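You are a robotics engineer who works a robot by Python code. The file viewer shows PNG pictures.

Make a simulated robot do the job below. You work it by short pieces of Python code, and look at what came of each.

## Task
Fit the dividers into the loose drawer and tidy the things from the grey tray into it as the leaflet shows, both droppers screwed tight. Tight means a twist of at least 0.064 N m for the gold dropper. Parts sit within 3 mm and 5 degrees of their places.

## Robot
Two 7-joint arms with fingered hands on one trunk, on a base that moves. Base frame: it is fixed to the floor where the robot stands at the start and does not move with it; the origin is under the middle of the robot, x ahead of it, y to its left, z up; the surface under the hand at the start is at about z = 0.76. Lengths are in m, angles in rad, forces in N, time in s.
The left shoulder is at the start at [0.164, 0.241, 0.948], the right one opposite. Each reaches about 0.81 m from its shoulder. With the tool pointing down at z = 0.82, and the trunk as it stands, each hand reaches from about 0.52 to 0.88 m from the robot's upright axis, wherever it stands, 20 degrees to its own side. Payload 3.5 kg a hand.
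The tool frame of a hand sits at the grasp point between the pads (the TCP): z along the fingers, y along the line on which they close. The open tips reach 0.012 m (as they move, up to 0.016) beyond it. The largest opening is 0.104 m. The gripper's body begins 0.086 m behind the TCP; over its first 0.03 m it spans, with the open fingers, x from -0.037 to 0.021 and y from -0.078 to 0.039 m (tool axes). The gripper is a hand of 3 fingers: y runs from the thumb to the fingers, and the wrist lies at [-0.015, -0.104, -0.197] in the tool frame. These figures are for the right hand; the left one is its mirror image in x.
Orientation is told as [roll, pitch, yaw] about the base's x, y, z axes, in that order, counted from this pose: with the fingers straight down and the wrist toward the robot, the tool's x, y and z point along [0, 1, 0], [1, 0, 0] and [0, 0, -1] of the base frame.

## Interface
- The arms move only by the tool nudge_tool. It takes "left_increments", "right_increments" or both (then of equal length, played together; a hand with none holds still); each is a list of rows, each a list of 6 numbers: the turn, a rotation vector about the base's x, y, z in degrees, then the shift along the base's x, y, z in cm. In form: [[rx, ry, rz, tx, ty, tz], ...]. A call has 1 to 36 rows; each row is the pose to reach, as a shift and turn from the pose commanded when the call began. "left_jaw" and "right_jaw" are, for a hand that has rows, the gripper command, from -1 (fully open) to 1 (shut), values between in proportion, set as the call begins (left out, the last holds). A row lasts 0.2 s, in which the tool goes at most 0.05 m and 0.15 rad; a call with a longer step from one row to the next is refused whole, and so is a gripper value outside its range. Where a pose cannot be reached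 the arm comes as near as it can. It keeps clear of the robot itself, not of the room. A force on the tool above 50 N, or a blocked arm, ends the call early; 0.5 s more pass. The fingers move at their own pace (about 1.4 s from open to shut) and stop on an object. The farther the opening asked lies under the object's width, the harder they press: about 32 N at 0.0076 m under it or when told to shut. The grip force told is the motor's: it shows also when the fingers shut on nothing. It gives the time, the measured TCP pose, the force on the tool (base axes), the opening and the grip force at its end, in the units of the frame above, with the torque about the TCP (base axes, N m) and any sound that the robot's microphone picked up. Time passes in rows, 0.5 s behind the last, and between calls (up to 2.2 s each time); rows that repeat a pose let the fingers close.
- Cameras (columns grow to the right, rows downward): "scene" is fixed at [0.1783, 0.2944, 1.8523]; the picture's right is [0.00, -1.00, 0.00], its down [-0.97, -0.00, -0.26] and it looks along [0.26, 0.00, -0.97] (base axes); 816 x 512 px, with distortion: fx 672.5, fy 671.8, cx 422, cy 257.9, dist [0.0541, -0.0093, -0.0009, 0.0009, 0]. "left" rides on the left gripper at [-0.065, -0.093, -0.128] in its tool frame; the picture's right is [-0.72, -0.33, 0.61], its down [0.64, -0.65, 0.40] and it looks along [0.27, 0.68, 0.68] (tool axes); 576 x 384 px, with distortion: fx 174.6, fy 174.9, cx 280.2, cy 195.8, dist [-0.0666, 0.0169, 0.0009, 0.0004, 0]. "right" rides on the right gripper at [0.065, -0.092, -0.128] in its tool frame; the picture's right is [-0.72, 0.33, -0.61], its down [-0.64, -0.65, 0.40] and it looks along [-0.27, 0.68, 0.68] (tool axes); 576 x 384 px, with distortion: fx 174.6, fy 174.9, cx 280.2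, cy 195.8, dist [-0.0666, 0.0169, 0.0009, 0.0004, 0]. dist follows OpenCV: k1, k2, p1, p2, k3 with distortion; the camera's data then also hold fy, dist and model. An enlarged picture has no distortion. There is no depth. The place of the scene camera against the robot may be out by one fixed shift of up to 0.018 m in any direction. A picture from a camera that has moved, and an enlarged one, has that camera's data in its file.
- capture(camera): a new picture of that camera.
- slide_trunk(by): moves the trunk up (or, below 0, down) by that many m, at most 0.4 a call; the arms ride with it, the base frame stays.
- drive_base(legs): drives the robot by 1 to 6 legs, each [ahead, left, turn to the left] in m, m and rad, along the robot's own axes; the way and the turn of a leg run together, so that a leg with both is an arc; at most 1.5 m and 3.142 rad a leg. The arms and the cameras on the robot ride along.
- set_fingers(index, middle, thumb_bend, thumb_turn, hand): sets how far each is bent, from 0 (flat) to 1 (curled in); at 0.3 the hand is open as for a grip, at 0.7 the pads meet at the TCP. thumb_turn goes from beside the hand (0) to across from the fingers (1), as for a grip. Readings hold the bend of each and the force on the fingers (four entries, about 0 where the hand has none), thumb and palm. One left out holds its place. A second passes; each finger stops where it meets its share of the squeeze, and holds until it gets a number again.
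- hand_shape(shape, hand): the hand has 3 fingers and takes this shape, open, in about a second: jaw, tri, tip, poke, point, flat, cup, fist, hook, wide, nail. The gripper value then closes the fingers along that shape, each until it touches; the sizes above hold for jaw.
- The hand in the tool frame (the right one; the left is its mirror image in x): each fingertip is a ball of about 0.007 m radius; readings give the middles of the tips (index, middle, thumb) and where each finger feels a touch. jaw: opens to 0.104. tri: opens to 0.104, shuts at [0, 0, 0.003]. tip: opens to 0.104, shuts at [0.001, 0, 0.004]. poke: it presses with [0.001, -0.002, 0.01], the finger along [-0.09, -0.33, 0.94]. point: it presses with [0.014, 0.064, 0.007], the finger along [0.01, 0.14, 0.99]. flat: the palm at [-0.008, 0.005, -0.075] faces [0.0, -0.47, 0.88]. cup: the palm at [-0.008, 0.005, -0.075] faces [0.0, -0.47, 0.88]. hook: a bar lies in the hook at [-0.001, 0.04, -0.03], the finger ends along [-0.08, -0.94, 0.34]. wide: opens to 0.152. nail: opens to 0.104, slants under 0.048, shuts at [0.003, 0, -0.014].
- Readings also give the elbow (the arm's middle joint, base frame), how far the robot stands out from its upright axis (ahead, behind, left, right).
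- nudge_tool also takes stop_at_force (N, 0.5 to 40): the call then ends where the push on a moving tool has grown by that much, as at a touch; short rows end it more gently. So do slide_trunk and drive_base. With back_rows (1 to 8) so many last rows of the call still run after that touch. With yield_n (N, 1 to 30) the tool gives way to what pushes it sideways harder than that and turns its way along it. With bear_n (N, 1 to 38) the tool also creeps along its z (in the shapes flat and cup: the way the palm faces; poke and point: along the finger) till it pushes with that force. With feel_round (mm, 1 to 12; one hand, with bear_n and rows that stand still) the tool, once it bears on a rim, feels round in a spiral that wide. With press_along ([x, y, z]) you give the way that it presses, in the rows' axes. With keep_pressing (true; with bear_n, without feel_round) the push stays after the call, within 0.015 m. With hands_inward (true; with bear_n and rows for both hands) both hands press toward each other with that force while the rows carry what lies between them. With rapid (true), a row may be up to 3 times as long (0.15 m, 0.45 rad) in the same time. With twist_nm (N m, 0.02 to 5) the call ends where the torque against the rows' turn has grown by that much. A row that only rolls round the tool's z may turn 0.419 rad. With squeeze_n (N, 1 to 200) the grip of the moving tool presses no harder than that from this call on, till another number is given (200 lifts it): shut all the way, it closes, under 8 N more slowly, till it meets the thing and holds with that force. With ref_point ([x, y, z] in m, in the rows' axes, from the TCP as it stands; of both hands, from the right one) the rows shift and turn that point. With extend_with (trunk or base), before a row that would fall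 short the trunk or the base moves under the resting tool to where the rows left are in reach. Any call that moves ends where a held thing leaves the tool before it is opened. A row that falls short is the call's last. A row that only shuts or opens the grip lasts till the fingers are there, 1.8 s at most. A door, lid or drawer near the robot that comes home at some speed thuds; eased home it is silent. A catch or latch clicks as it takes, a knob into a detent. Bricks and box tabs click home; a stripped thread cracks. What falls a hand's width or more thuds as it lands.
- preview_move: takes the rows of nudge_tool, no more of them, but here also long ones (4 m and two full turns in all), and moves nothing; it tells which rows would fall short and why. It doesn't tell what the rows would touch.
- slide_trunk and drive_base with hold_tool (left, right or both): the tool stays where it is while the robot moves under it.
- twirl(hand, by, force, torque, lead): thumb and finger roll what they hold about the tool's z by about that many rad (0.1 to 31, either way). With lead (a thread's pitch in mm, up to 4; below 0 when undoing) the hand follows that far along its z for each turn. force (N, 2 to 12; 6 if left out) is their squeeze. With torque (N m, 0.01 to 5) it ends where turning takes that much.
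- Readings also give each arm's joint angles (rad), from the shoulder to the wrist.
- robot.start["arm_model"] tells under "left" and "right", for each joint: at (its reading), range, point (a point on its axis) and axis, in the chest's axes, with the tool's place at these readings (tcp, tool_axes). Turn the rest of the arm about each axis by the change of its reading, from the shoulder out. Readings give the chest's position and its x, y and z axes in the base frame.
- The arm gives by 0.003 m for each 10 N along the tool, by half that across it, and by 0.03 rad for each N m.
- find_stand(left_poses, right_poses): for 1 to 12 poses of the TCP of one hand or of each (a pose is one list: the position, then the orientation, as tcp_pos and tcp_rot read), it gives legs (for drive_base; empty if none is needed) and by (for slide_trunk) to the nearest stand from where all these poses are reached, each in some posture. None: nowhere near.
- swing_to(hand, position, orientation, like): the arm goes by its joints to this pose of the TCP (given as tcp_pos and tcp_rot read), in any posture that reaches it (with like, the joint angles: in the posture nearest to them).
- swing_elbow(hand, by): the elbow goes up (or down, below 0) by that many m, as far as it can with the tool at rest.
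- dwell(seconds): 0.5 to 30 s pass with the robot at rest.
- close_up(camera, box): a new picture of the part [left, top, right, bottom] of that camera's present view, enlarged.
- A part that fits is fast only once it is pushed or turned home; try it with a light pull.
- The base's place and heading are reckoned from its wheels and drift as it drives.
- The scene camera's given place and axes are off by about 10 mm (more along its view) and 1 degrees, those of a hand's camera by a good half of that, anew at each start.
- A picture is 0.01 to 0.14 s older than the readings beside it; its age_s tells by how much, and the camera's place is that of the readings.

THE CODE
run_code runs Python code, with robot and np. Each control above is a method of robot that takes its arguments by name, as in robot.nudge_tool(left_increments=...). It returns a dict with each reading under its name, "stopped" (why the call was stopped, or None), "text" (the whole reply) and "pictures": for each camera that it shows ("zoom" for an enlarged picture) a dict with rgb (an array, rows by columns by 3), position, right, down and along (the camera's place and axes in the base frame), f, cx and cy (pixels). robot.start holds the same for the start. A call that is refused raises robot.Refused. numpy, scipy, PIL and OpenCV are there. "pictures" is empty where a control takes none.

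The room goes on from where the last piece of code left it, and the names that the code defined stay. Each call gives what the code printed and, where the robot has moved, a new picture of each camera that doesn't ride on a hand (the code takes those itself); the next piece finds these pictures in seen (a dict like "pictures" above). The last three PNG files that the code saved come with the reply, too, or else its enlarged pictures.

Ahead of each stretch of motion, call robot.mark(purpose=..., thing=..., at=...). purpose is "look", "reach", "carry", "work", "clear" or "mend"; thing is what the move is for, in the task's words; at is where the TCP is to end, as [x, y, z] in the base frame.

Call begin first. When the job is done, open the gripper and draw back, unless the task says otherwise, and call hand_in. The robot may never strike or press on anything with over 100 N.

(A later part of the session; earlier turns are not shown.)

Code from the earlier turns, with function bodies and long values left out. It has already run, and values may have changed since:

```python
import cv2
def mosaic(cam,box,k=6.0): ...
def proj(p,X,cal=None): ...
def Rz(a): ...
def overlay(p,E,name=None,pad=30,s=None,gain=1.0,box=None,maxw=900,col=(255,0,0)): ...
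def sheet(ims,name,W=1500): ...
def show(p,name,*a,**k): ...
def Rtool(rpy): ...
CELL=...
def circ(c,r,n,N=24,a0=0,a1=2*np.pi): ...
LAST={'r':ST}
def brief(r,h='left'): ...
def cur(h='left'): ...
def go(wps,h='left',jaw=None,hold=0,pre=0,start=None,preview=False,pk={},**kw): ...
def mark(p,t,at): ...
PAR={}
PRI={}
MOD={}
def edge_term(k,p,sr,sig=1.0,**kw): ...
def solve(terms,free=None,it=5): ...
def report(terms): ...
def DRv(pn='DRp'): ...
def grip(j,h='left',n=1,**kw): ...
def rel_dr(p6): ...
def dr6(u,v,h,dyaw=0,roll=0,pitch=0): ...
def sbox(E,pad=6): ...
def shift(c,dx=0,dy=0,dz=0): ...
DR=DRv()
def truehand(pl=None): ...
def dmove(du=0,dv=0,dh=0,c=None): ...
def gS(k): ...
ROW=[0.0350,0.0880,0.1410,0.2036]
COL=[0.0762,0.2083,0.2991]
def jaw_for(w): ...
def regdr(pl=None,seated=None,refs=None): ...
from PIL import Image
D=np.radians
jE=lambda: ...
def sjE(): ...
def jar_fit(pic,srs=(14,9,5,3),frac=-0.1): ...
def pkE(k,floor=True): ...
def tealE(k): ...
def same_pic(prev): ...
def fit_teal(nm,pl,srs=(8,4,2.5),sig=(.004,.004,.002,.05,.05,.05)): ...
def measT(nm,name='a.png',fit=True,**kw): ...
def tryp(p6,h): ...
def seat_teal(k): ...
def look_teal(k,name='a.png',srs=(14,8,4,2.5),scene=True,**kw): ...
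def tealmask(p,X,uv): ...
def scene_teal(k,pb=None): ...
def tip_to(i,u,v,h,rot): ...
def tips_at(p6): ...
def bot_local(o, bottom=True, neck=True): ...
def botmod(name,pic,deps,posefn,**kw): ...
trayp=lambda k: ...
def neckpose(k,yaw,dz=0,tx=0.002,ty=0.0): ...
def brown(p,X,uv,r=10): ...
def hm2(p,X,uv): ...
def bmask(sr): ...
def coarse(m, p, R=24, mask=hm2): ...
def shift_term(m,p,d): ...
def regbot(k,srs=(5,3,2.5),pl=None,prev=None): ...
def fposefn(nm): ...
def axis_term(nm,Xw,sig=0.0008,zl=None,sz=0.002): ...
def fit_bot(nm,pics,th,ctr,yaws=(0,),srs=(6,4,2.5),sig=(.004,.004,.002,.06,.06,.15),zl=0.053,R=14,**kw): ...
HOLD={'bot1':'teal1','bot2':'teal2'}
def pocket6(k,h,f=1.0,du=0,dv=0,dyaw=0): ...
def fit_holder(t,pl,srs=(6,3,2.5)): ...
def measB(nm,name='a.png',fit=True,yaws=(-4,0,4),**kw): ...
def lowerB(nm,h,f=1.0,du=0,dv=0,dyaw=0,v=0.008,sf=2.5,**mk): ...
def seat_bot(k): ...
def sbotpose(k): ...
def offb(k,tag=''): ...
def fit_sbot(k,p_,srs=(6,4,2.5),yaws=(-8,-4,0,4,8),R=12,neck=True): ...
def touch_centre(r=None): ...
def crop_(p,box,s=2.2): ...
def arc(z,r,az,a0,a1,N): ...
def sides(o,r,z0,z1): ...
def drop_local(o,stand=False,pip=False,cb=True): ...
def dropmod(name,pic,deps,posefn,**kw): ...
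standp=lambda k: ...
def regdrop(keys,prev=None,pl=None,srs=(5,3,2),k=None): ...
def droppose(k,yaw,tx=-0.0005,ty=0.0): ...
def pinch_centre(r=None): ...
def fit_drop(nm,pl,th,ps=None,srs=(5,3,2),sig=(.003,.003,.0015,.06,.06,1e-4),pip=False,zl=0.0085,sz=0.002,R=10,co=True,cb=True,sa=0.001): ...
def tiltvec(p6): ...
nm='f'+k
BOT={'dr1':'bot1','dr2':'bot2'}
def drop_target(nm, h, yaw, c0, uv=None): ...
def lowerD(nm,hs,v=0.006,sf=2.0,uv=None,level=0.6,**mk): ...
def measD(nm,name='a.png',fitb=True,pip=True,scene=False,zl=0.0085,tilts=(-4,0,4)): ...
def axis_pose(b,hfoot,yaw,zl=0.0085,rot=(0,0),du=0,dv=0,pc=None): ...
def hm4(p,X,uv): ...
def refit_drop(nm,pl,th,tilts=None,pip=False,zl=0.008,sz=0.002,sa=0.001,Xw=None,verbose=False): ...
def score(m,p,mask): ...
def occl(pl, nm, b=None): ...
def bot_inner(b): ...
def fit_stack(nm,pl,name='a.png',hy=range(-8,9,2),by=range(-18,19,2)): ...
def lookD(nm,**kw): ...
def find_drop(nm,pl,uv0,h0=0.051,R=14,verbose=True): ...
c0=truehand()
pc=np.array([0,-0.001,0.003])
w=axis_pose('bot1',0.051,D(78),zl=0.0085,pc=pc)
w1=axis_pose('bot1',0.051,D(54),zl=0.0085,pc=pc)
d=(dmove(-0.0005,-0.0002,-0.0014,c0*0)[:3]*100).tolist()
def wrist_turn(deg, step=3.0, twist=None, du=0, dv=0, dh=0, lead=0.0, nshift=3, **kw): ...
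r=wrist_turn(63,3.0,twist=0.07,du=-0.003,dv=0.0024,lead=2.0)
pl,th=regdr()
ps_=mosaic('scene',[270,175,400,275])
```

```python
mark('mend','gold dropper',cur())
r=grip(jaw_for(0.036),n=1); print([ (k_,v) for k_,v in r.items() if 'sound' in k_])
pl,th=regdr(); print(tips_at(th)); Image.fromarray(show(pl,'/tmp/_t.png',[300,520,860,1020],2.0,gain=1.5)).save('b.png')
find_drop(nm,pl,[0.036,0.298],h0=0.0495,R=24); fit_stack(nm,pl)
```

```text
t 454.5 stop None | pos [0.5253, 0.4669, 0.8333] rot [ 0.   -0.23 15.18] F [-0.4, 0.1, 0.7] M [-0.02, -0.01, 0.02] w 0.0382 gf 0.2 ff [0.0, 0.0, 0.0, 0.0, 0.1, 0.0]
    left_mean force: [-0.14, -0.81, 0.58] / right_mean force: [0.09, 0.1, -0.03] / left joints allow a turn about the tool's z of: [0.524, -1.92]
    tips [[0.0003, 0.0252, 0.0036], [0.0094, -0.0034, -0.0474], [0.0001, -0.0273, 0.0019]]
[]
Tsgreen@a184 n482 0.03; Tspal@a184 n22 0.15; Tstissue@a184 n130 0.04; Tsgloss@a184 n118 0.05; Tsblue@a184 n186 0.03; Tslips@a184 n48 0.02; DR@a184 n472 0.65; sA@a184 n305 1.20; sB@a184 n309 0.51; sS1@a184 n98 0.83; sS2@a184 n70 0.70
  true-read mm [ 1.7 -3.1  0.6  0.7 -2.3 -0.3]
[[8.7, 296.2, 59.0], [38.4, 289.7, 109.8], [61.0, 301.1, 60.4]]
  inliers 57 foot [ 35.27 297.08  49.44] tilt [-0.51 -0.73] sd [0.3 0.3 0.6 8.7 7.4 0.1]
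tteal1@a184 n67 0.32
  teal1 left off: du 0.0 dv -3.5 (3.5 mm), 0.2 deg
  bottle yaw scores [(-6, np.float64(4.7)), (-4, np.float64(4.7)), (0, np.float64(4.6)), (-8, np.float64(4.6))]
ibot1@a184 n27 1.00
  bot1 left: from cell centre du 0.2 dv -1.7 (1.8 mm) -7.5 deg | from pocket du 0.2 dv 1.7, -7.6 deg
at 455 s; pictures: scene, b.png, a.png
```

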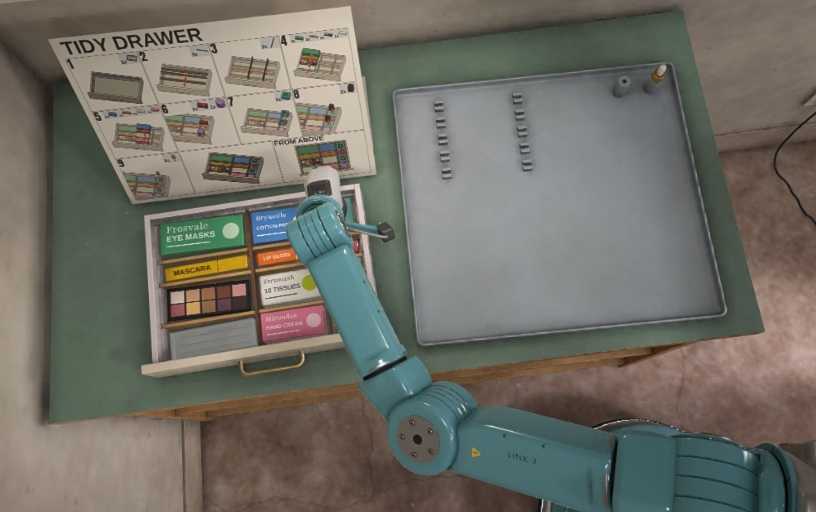

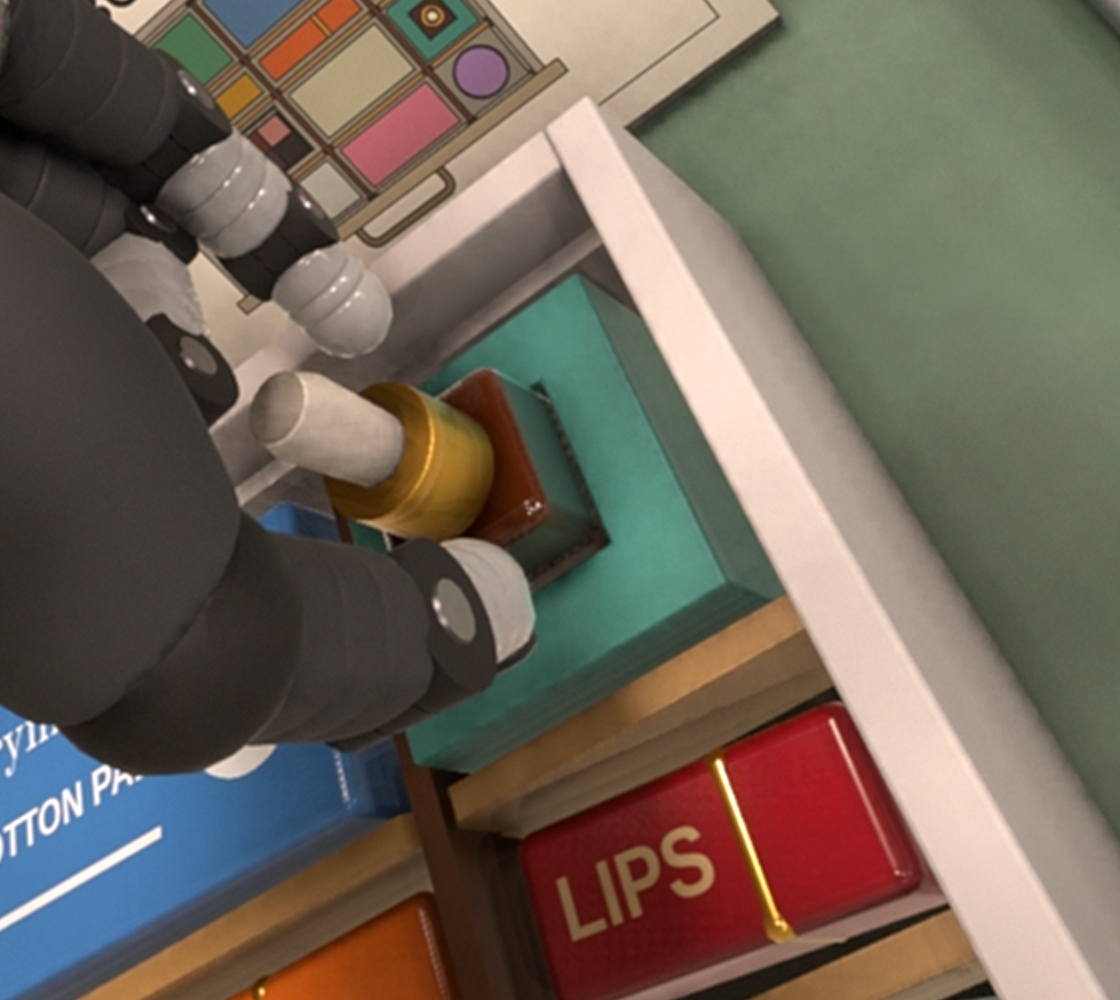

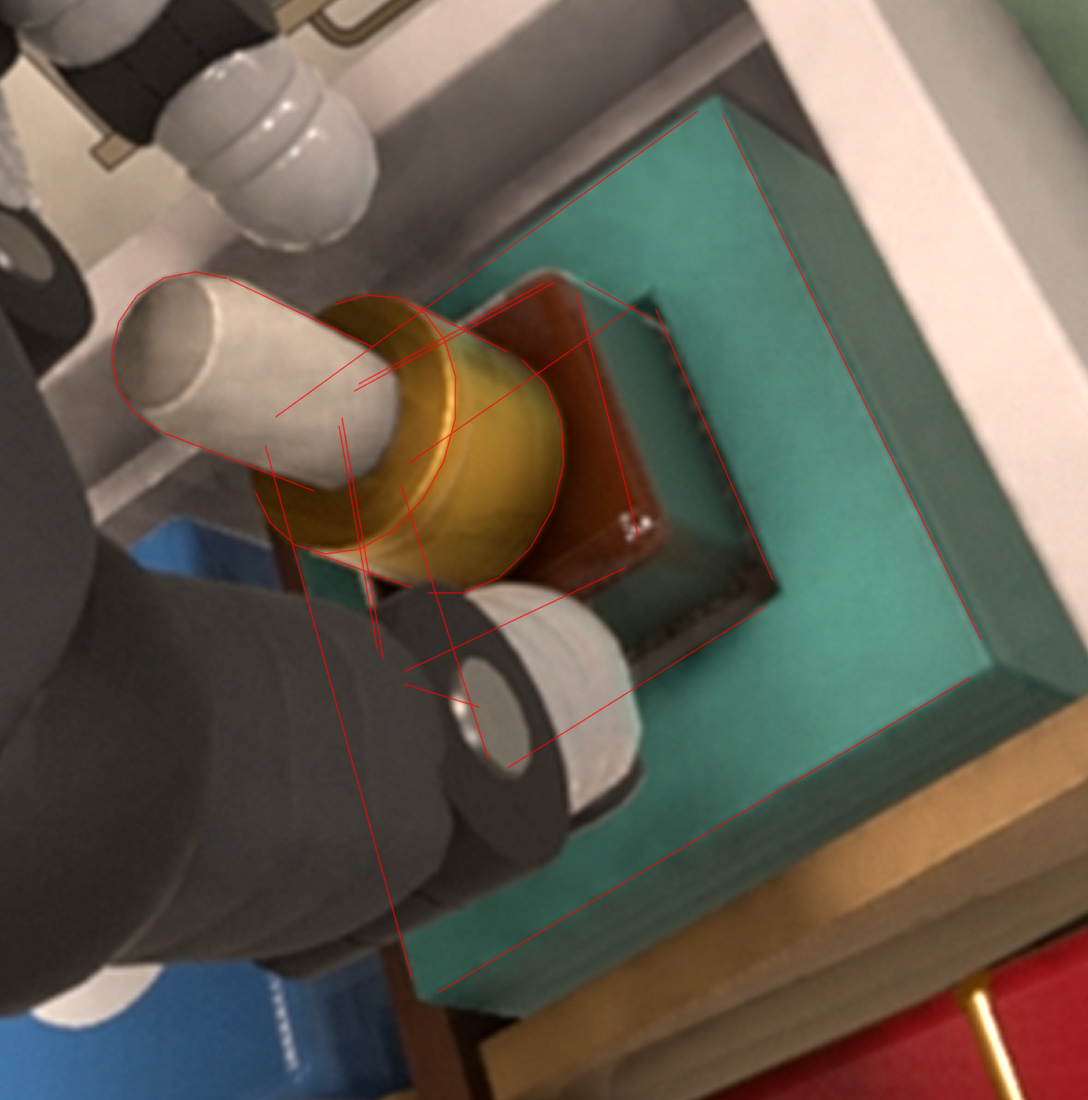

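```python
PAR['sbot1'][:]=[0.0353,0.2971,0]; c0=truehand(); PCJ=np.array([0.0023,-0.0003,0.0035])
w=axis_pose('bot1',0.0494+0.038,D(103),zl=0.009,pc=PCJ); w0=shift(c0,dz=0.018); w0[5]+=D(8); w0[:2]=(w0[:2]+w[:2])/2
rr=go([w0,w,shift(w,dz=-0.038)],start=c0,preview=True,pk=dict(v=0.035,w=0.14,blend=0.01))
if 'every row' in rr['text']:
    r=go([w0,w],start=c0,pk=dict(v=0.035,w=0.14,blend=0.01))
    r=robot.hand_shape(shape='jaw',hand='left'); brief(r); print(r['left_fingertips'])
    pl,th=regdr(); find_drop(nm,pl,[0.0353,0.2971],h0=0.0494,R=10); print(tips_at(th)); fit_stack(nm,pl)
```

```text
15 rows: every row is in reach

14 rows t 457.8 stop None | pos [0.5252, 0.4689, 0.8686] rot [  0.11   0.29 103.25] F [0.2, -0.4, 0.2] M [-0.01, -0.02, 0.0] w 0.0389 gf 0.2 ff [0.0, 0.0, 0.0, 0.0, 0.1, 0.0]
    left joints allow a turn about the tool's z of: [1.92, -0.524]
    off target mm [-2.2  3.  -2.7] deg [0.11 0.29 0.25] q [0.674, 1.103, 0.01, 1.061, 0.288, -1.738, 1.426]
t 458.7 stop None | pos [0.5264, 0.4694, 0.8682] rot [  0.11   0.46 103.02] F [-0.1, -0.5, -0.9] M [-0.03, 0.01, -0.01] w 0.1002 gf 0.0 ff [0.2, 0.0, 0.1, 0.0, 0.1, 0.0]
[[-0.0062, 0.0581, 0.003], [0.0121, 0.052, 0.005], [0.0, -0.0593, 0.0017]]
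Tsgreen@a185 n462 0.04; Tspal@a185 n38 0.25; Tstissue@a185 n10 0.02; Tsgloss@a185 n48 0.13; Tsblue@a185 n354 0.03; Tspink@a185 n22 0.00; Tslips@a185 n6 0.04; DR@a185 n671 0.94; sA@a185 n199 1.23; sB@a185 n86 0.82; sC@a185 n53 0.88; sS1@a185 n54 1.57; sS2@a185 n103 0.52
  true-read mm [-1.  -4.4  1.5 -0.9 -2.4  1.4]
  inliers 74 foot [ 34.8  296.95  49.08] tilt [ 0.01 -0.46] sd [0.3 0.3 0.8 7.3 7.9 0.1]
[[32.1, 238.9, 95.0], [50.1, 246.0, 93.0], [32.0, 356.5, 97.0]]
tteal1@a185 n100 0.14
  teal1 left off: du 0.2 dv -3.3 (3.3 mm), -0.1 deg
  bottle yaw scores [(-4, np.float64(6.0)), (-2, np.float64(5.9)), (2, np.float64(5.8)), (0, np.float64(5.8))]
ibot1@a185 n49 0.87
  bot1 left: from cell centre du -0.4 dv -2.2 (2.3 mm) -3.3 deg | from pocket du -0.7 dv 1.1, -3.3 deg
at 459 s; pictures: scene, a.png
```

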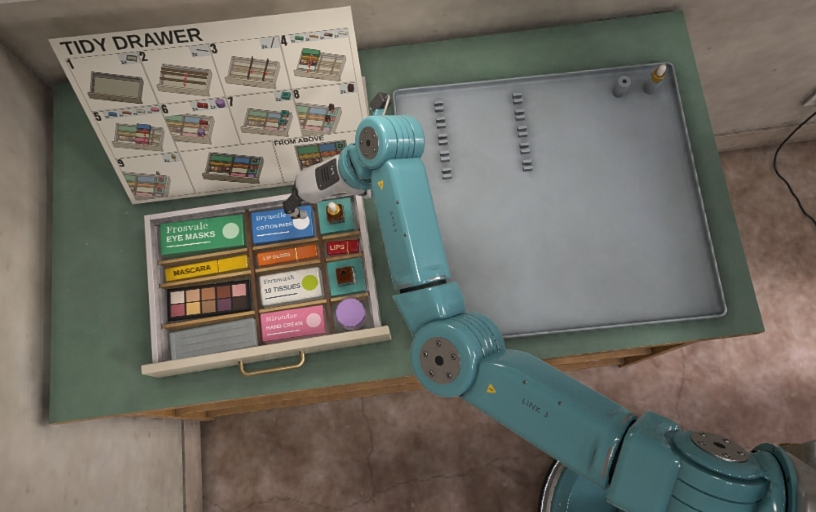

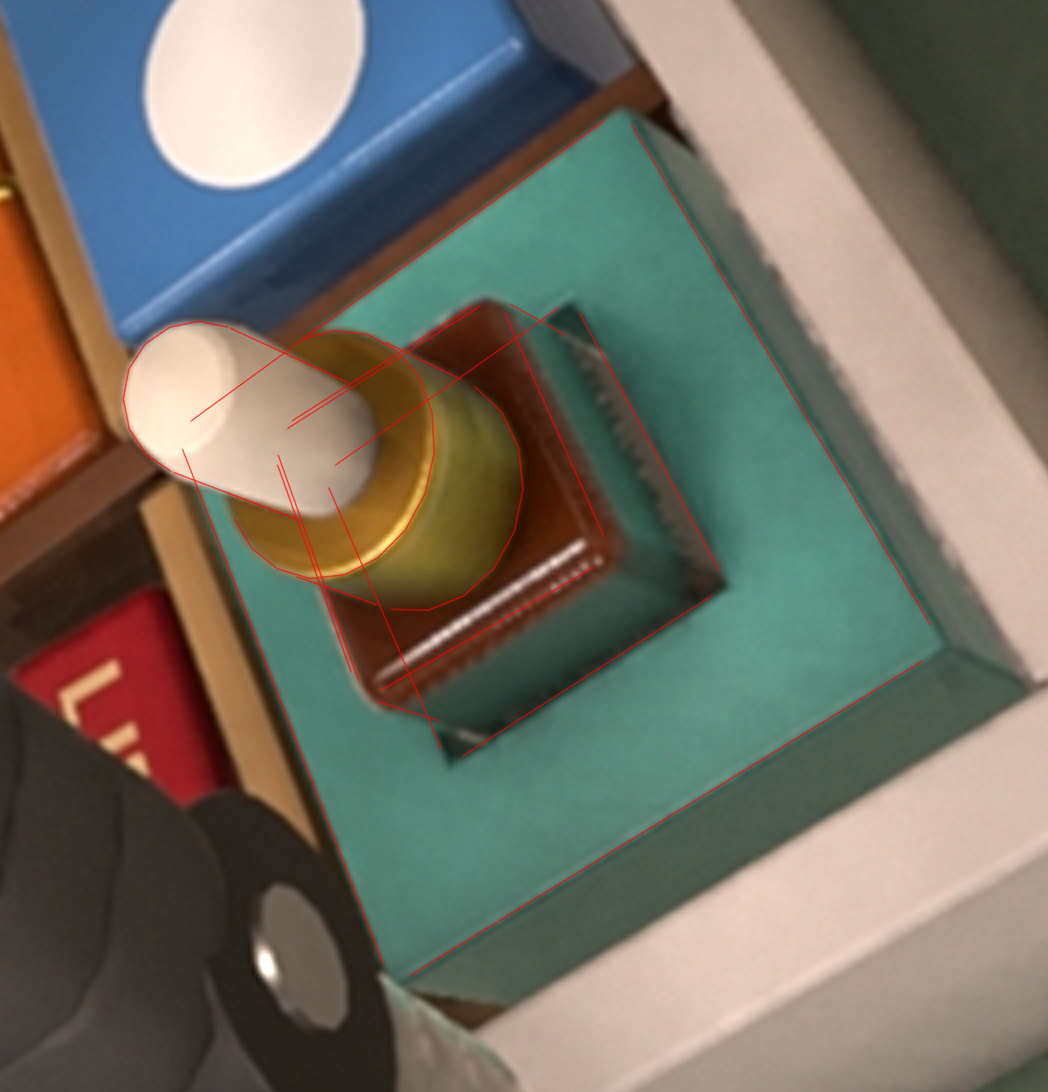

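```python
def scene_stack(nm,pl=None,name=None,pb=None):
    b=BOT[nm[1:]]; t=HOLD[b]; pb=pb or mosaic('scene',sbox(MOD['s'+t][1](),14)); PRI[nm]=(PAR[nm].copy(),np.array([.003,.003,.003,.01,.01,1e-4]))
    for sr in (5,3,2):
        T_=[edge_term(dropmod(nm+'_s',pb,[nm],fposefn(nm)),pb,sr,thr=1.2,step=0.0015)]
        if pl is not None: T_.append(edge_term(dropmod(nm,pl,[nm],fposefn(nm)),pl,sr,thr=1.0,step=0.0015,mask=hm4))
        sd=solve(T_,free=[nm])
    report(T_); print('  foot',rel_dr(PAR[nm])[:3],tiltvec(PAR[nm]),(sd[nm]*1000).round(1))
    PAR['s'+b][:2]=rel_dr(PAR[nm])[:2]/1000; R,t0=fposefn(nm)(); P=cv2.convexHull(proj(pb,np.array([e[0] for z,rr_ in ((0,.0108),(0.014,.0108),(0.036,.007)) for e in circ(t0+R[:,2]*z,rr_,R[:,2],N=16)])).astype(np.float32))
    mk=lambda p,X,uv:cv2.pointPolygonTest(P,(float(uv[0]),float(uv[1])),False)<0
    MOD['i'+b]=(['s'+b,'DRp'],lambda:MOD['s'+b][1]()); out=[]
    for y in range(-16,17,2): PAR['s'+b][2]=D(y); botmod('s'+b,pb,['s'+b,'DRp'],sbotpose(b),bottom=False,neck=False); out.append((score('s'+b,pb,mk),y))
    PAR['s'+b][2]=D(max(out)[1]); PRI['s'+b]=(PAR['s'+b].copy(),np.array([.0007,.0007,.1])); botmod('s'+b,pb,['s'+b,'DRp'],sbotpose(b),bottom=False,neck=False)
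    for sr in (4,2.5): T_=[edge_term('s'+b,pb,sr,mask=mk,thr=1.2,step=0.0015)]; solve(T_,free=['s'+b])
    scene_teal(t,pb); report(T_); offb(b,'scene')
    return overlay(pb,MOD[nm+'_s'][1]()+MOD['s'+b][1]()+MOD['t'+t][1](),name,pad=30,maxw=800,gain=1.3)
scene_stack(nm,pl,'b.png'); SB1=PAR['sbot1'].copy()
c0=truehand(); w=axis_pose('bot1',0.0493,D(103),zl=0.009,pc=PCJ)
r=go([shift(w,dz=0.026),shift(w,dz=0.0004)],start=c0,jaw=jaw_for(0.031),pk=dict(v=0.012,blend=0.005,vend=0.002),stop_at_force=2.5)
pl,th=regdr(); print(tips_at(th),((w-th)*1000).round(1)); find_drop(nm,pl,SB1[:2],h0=0.0493,R=8); overlay(pl,MOD[nm][1]()+MOD['tteal1'][1](),'a.png',pad=40,maxw=800,gain=1.4);
```

```text
fdr1_s@scene n93 0.47; fdr1@a185 n91 0.38
  foot [ 34.86 296.73  48.79] [-0.21 -0.58] [0.1 0.1 0.1 3.4 3.7 0.1]
tteal1@scene n92 0.37
  teal1 scene off: du -0.1 dv -3.0 (3.0 mm), -0.1 deg
sbot1@scene n27 0.12
  bot1 scene: from cell centre du -0.1 dv -2.6 (2.6 mm) -0.6 deg | from pocket du -0.0 dv 0.4, -0.5 deg
4 rows t 460.6 stop None | pos [0.5278, 0.4698, 0.8323] rot [  0.11   0.06 103.13] F [0.0, -0.6, -0.2] M [-0.02, 0.02, 0.0] w 0.0326 gf 0.0 ff [0.0, 0.0, 0.1, 0.0, 0.0, 0.0]
    left joints allow a turn about the tool's z of: [1.92, -0.349]
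    off target mm [ 0.1  3.3 -1.3] deg [0.11 0.06 0.13] q [0.654, 1.054, -0.003, 0.995, 0.258, -1.648, 1.456]
Tsgreen@a186 n438 0.05; Tsblue@a186 n224 0.04; Tspink@a186 n48 0.02; DR@a186 n615 0.84; sA@a186 n141 1.38; sB@a186 n73 0.47; sC@a186 n49 1.16; sS1@a186 n42 1.28; sS2@a186 n89 0.65
  true-read mm [ 0.3 -3.7  0.3 -1.8 -3.2 -1. ]
[[27.5, 274.1, 57.2], [44.8, 275.0, 59.2], [31.3, 320.4, 58.6]] [-0.4  0.4  0.6 -0.2  2.2 -1.3]
  inliers 47 foot [ 34.74 297.26  49.41] tilt [ 0.82 -0.56] sd [ 0.4  0.4  0.7  9.  10.3  0.1]
at 461 s; pictures: scene, b.png, a.png
```

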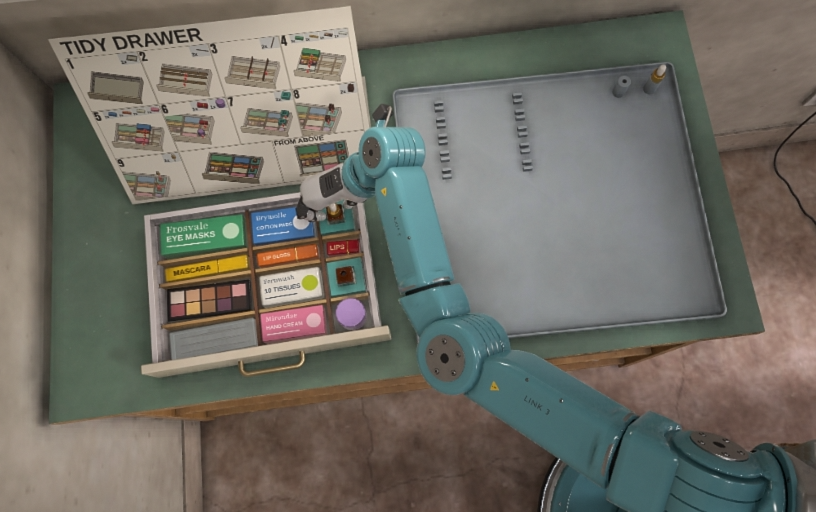

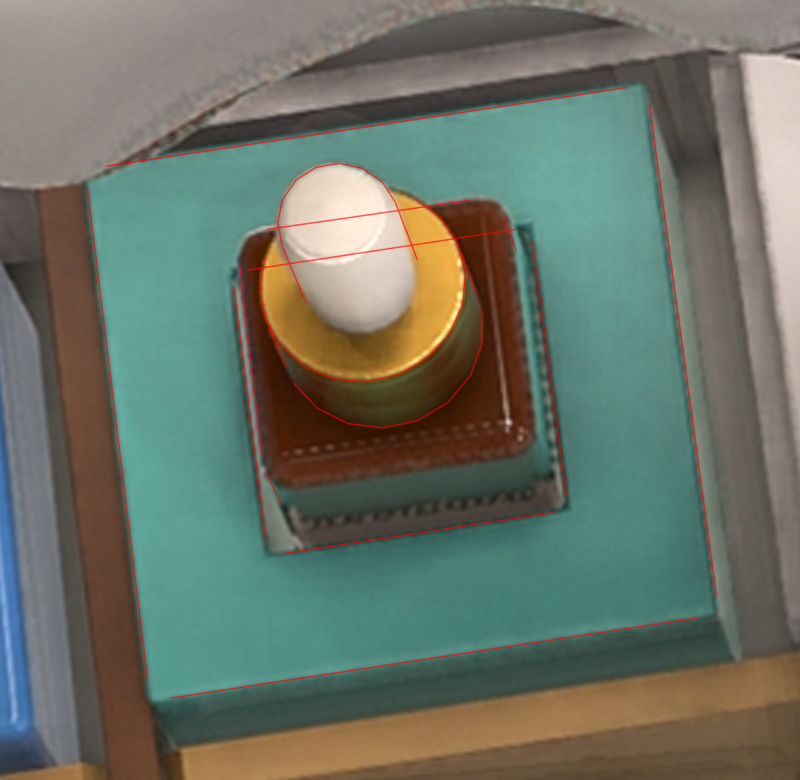

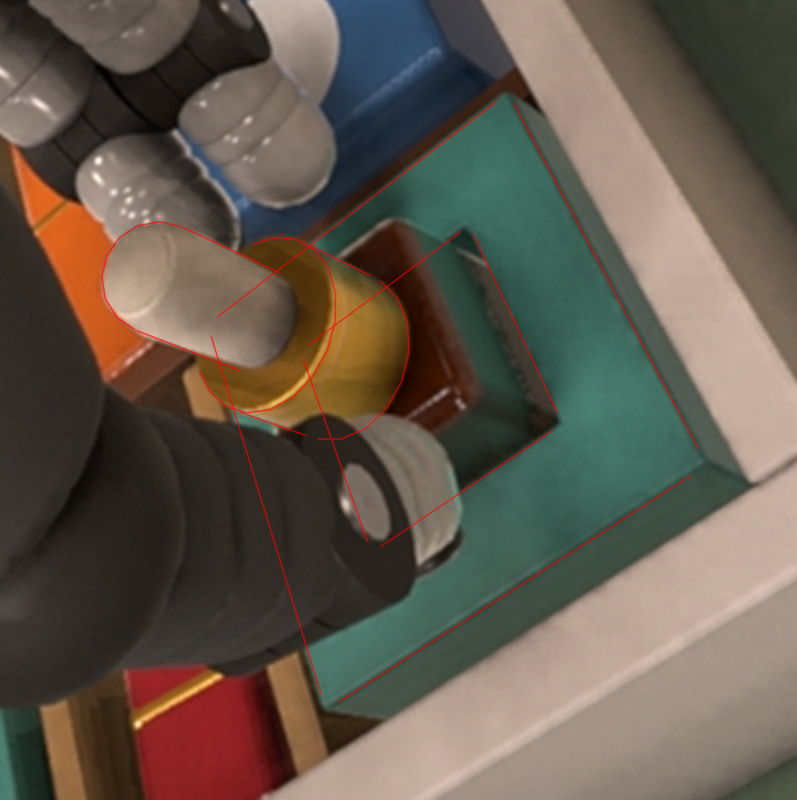

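```python
mark('work','gold dropper',cur())
r=robot.nudge_tool(left_increments=[[0]*6]*4,left_jaw=1.0,squeeze_n=15); brief(r); print(r['left_fingertips'])
pinch_centre=lambda r=None:touch_centre(r)[0]
print(touch_centre())
def lookJ(nm,name='a.png',R=12):
    pl,th=regdr(); X=rel_dr(np.r_[th[:3]+Rtool(th[3:])@pinch_centre(),0,0,0])[:3]; print('  grip centre',X,'tips h',[t[2] for t in tips_at(th)])
    find_drop(nm,pl,X[:2]/1000,h0=0.049,R=R); fit_stack(nm,pl,name); return pl,th
pl,th=lookJ(nm)
```

```text
t 462.4 stop None | pos [0.5276, 0.4698, 0.8323] rot [  0.11   0.06 103.13] F [0.1, 0.0, 0.5] M [-0.03, -0.03, 0.02] w 0.0127 gf 11.2 ff [5.7, 6.5, 0.1, 0.0, 10.0, 0.0]
    left_mean force: [-0.01, 0.23, -0.23] / left_touch: [[-0.0028, 0.008, 0.0035], [0.0078, 0.0094, 0.0047], [-0.0005, -0.0079, 0.0032]] / right_mean force: [-0.14, -0.16, 0.21] / left joints allow a turn about the tool's z of: [1.92, -0.349]
[[-0.0059, 0.0116, 0.0028], [0.0108, 0.0124, 0.0043], [-0.0013, -0.0138, 0.0023]]
(array([0.003 , 0.0001, 0.0031]), np.float64(0.014554837107608406))
Tsgreen@a187 n436 0.06; Tsblue@a187 n244 0.04; Tspink@a187 n78 0.02; Tslips@a187 n24 0.09; DR@a187 n618 0.87; sA@a187 n147 1.36; sB@a187 n80 0.45; sC@a187 n50 1.00; sS1@a187 n45 1.23; sS2@a187 n99 0.62
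  true-read mm [ 0.3 -3.6  0.3 -1.5 -3.4 -0.9]
  grip centre [ 35.55 296.57  58.03] tips h [58.4, 56.9, 58.8]
  inliers 29 foot [ 33.78 297.39  50.12] tilt [-0.32 -0.9 ] sd [ 0.7  0.8  1.3 13.4 15.8  0.1]
tteal1@a187 n72 0.32
  teal1 left off: du -3.2 dv -2.8 (4.3 mm), 1.2 deg
  bottle yaw scores [(12, np.float64(5.0)), (10, np.float64(4.9)), (8, np.float64(4.7)), (16, np.float64(4.6))]
ibot1@a187 n23 0.57
  bot1 left: from cell centre du -1.3 dv -1.9 (2.3 mm) 11.3 deg | from pocket du 1.9 dv 0.9, 10.0 deg
at 463 s; pictures: scene, a.png
```

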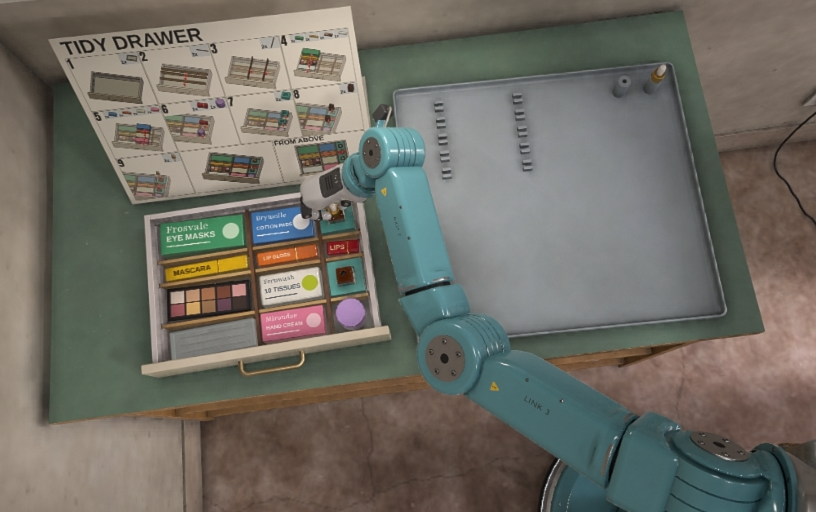

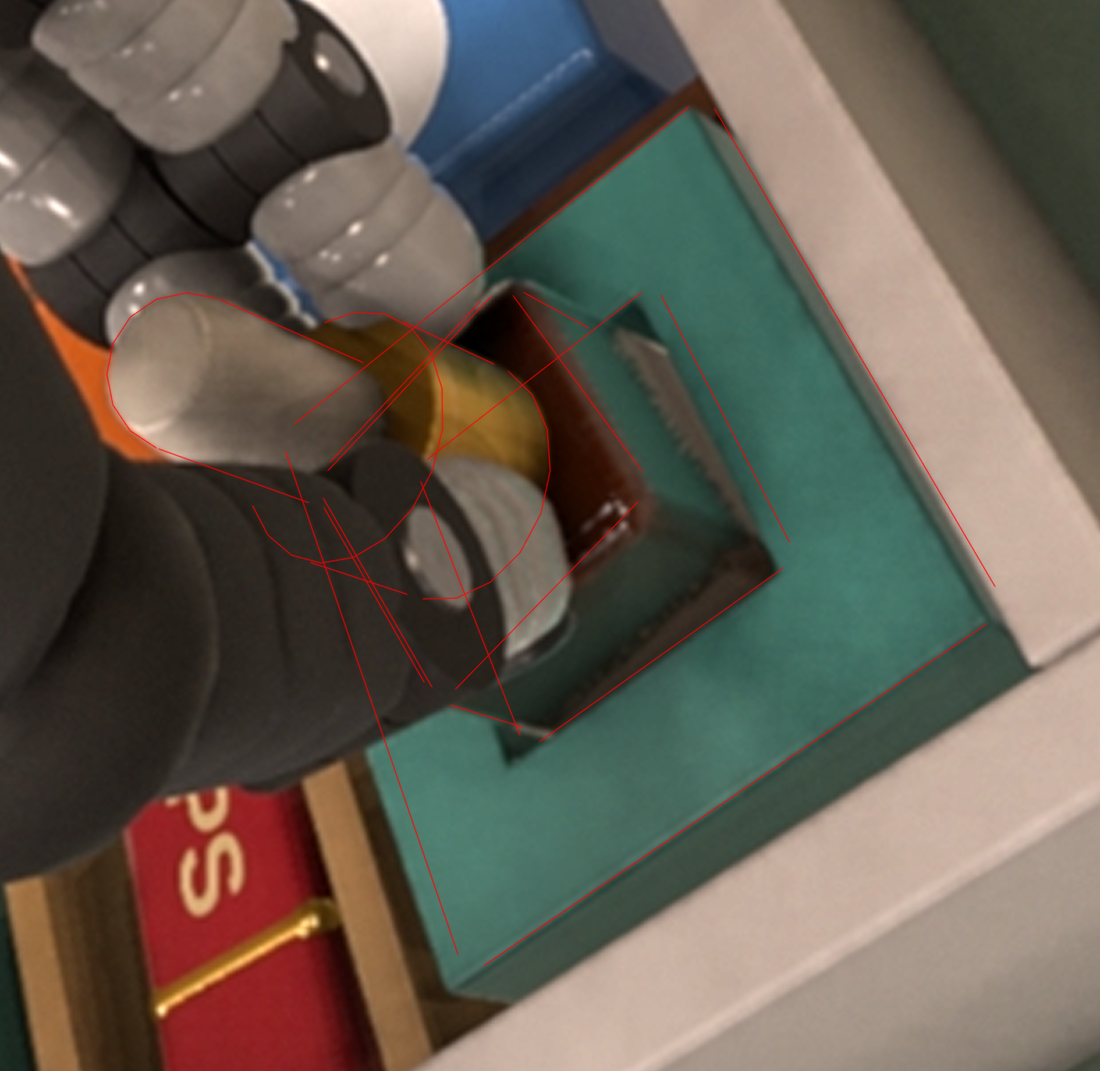

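```python
r=wrist_turn(90,3.0,twist=0.07,du=-0.0005,dv=0.0025,lead=0.0,nshift=4); print(r['left_moment'],r['left_wrist_force'])
pl,th=lookJ(nm)
```

```text
t 466.9 stop stopped in row 12 (left hand): the torque grew by the amount asked; the commanded pose is now the measured one | pos [0.5291, 0.4674, 0.8333] rot [ 0.34 -0.06 69.1 ] F [-1.0, -0.1, 0.2] M [0.04, 0.04, 0.12] w 0.011 gf 15.3 ff [6.0, 11.3, 0.1, 0.1, 14.3, 0.0]
    left_touch: [[-0.0029, 0.009, 0.0021], [0.0091, 0.0084, 0.0044], [-0.0002, -0.0083, 0.0024]] / left joints allow a turn about the tool's z of: [1.396, -1.047] / stopped in row 12 (left hand): the torque grew by the amount asked; the commanded pose is now the measured one
  turned 34.0 tips [[-0.0057, 0.0115, 0.0033], [-0.002, -0.0133, 0.0017]]
[0.04, 0.04, 0.12] [-1.0, -0.1, 0.2]
Tsgreen@a188 n6 0.03; Tspal@a188 n118 0.07; Tstissue@a188 n342 0.04; Tspink@a188 n316 0.03; Tslips@a188 n54 0.07; DR@a188 n368 1.24; sA@a188 n37 1.64; sB@a188 n90 0.21; sC@a188 n244 0.99; sS1@a188 n97 0.40; sS2@a188 n148 0.74
  true-read mm [-0.  -4.5  1.2 -2.6 -0.8 -3.7]
  grip centre [ 34.5  298.29  59.84] tips h [59.7, 58.5, 61.3]
  inliers 22 foot [ 34.39 297.76  50.21] tilt [-0.23  1.28] sd [ 0.2  1.1  1.3 18.9  8.6  0.1]
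tteal1@a188 n52 0.63
  teal1 left off: du 0.2 dv -0.6 (0.6 mm), -7.9 deg
  bottle yaw scores [(-16, np.float64(5.5)), (-6, np.float64(5.3)), (-8, np.float64(5.1)), (-18, np.float64(5.1))]
ibot1@a188 n22 0.29
  bot1 left: from cell centre du -0.3 dv -1.3 (1.4 mm) -16.7 deg | from pocket du -0.4 dv -0.8, -8.8 deg
at 467 s; pictures: scene, a.png
```

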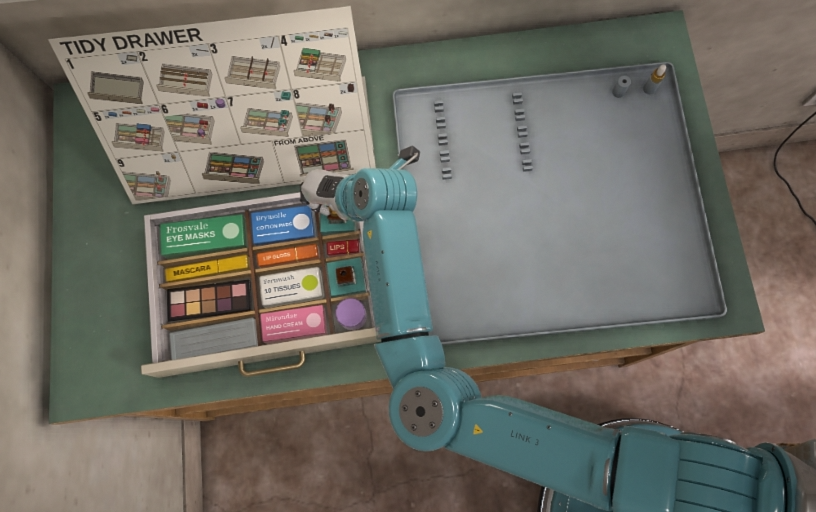

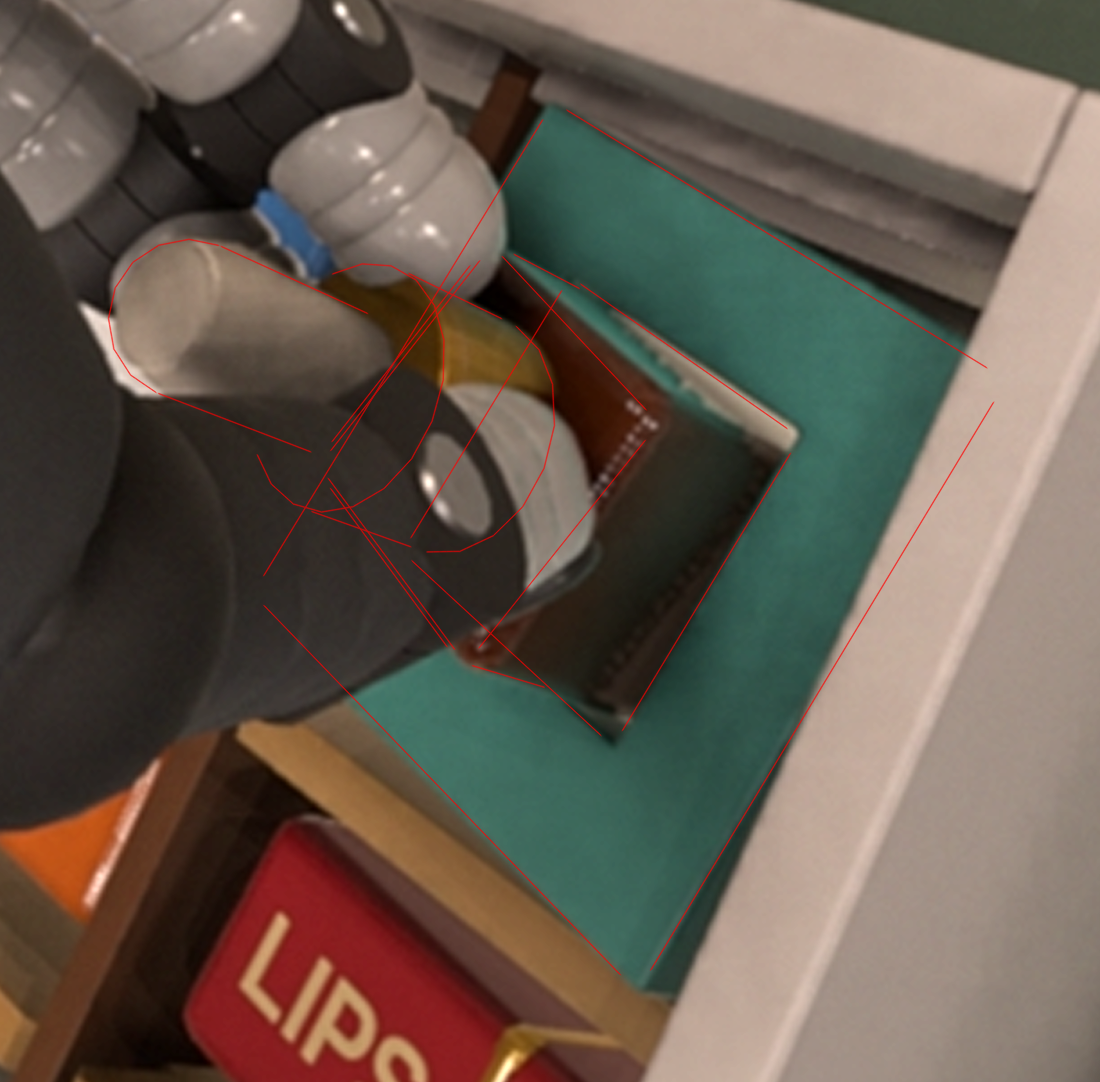

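```python
r=wrist_turn(-30,5.0,du=0.0003,dv=0.0007,nshift=3); print(r['left_moment'],r['left_wrist_force'])
pl,th=lookJ(nm)
```

```text
t 468.6 stop None | pos [0.5277, 0.4675, 0.8322] rot [ 0.57  0.11 98.78] F [0.3, 0.5, 0.3] M [0.01, 0.0, 0.0] w 0.0111 gf 14.8 ff [7.8, 11.1, 0.1, 0.0, 14.1, 0.0]
    left_touch: [[-0.0037, 0.0061, 0.0029], [0.0082, 0.01, 0.004], [0.0011, -0.0094, 0.0026]] / left joints allow a turn about the tool's z of: [1.92, -0.524]
  turned -29.7 tips [[-0.0061, 0.0101, 0.0028], [0.0036, -0.0147, 0.0023]]
[0.01, 0.0, 0.0] [0.3, 0.5, 0.3]
Tsgreen@a189 n424 0.05; Tsblue@a189 n176 0.04; Tspink@a189 n116 0.03; Tslips@a189 n26 0.07; DR@a189 n598 0.98; sA@a189 n129 1.42; sB@a189 n42 0.24; sC@a189 n61 1.04; sS1@a189 n31 0.72; sS2@a189 n107 0.73
  true-read mm [ 0.4 -3.7  1.3 -1.  -3.7  0.1]
  grip centre [ 36.8  299.04  58.66] tips h [59.2, 56.9, 59.8]
  inliers 32 foot [ 37.34 298.05  50.17] tilt [ 0.73 -1.01] sd [ 0.5  0.7  1.  12.  14.4  0.1]
tteal1@a189 n77 0.62
  teal1 left off: du -0.3 dv -0.0 (0.3 mm), -3.4 deg
  bottle yaw scores [(10, np.float64(4.3)), (4, np.float64(4.3)), (8, np.float64(4.3)), (6, np.float64(4.2))]
ibot1@a189 n16 1.00
  bot1 left: from cell centre du 2.1 dv -0.6 (2.2 mm) 10.2 deg | from pocket du 2.5 dv -0.6, 13.5 deg
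at 469 s; pictures: scene, a.png
```

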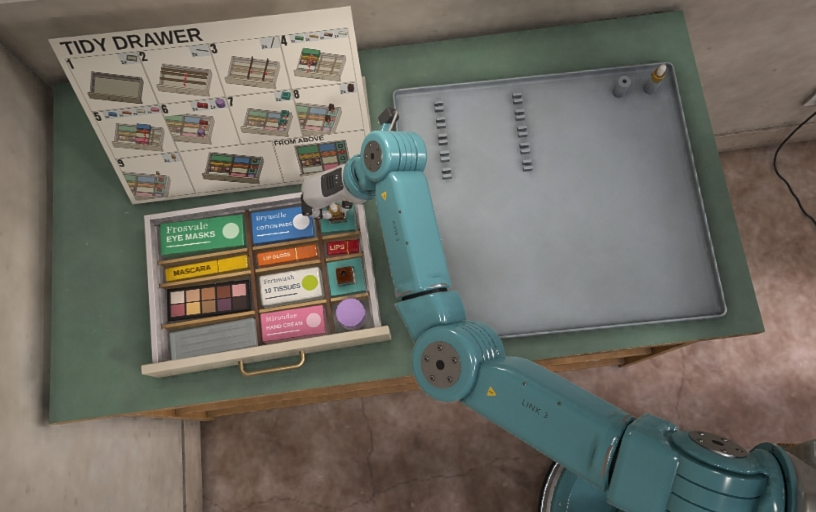

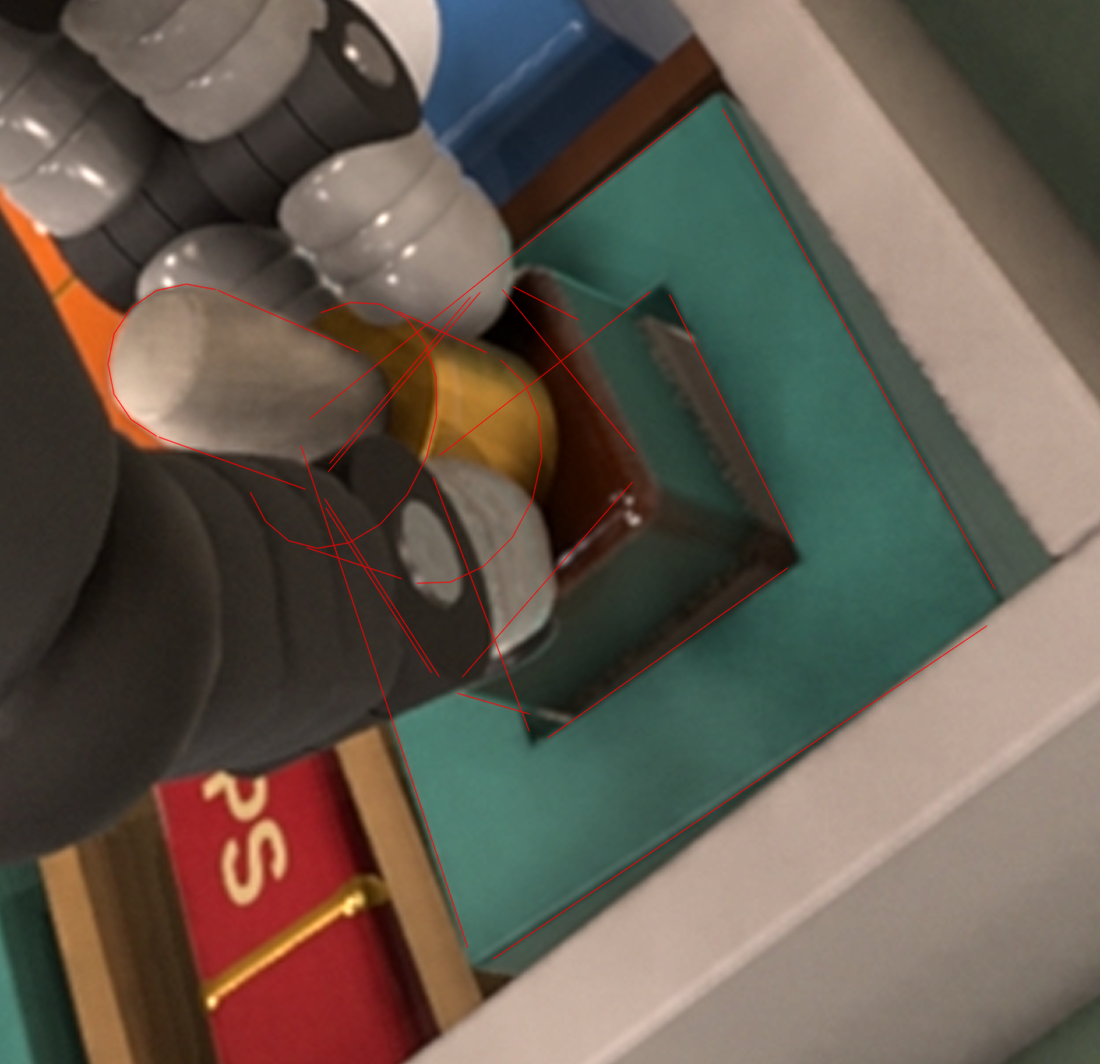

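```python
def topview(p,t,h,half=0.034,res=0.0001,gain=1.5,sq=None):
    c=np.array([ROW[CELL[t][0]],COL[CELL[t][1]]]); n=int(2*half/res)|1; gy,gx=(np.mgrid[:n,:n]-(n-1)/2)*res
    o=dr6(c[0],c[1],h)[:3]; X=np.c_[-gy.ravel(),-gx.ravel(),np.zeros(gx.size)]@Rz(DRv()[2]).T+o
    uv=proj(p,X).astype(np.float32).reshape(n,n,2); im=np.clip(cv2.remap(p['rgb'],uv[...,0],uv[...,1],cv2.INTER_CUBIC).astype(float)*gain,0,255).astype(np.uint8).copy()
    for s in (sq or []):
        a=int(round(s/2/res)); m=n//2
        for sx in (-1,1):
            for k_ in range(-a,a,24): cv2.line(im,(m+sx*a,m+k_),(m+sx*a,m+k_+8),(255,255,0),1); cv2.line(im,(m+k_,m+sx*a),(m+k_+8,m+sx*a),(255,255,0),1)
    return im
def tops(t,pl,name='a.png',scene=True):
    ims=[topview(pl,t,0.0472,sq=[0.0257],gain=1.9),topview(pl,t,0.0315,sq=[0.0294,0.0554])]
    if scene: ps_=mosaic('scene',sbox(MOD['s'+t][1](),14)); ims+=[topview(ps_,t,0.0472,sq=[0.0257],gain=1.4),topview(ps_,t,0.0315,sq=[0.0294,0.0554],gain=1.2)]
    sheet(ims,name,W=1400)
tops('teal1',pl)
```

```text
at 469 s; pictures: a.png
```

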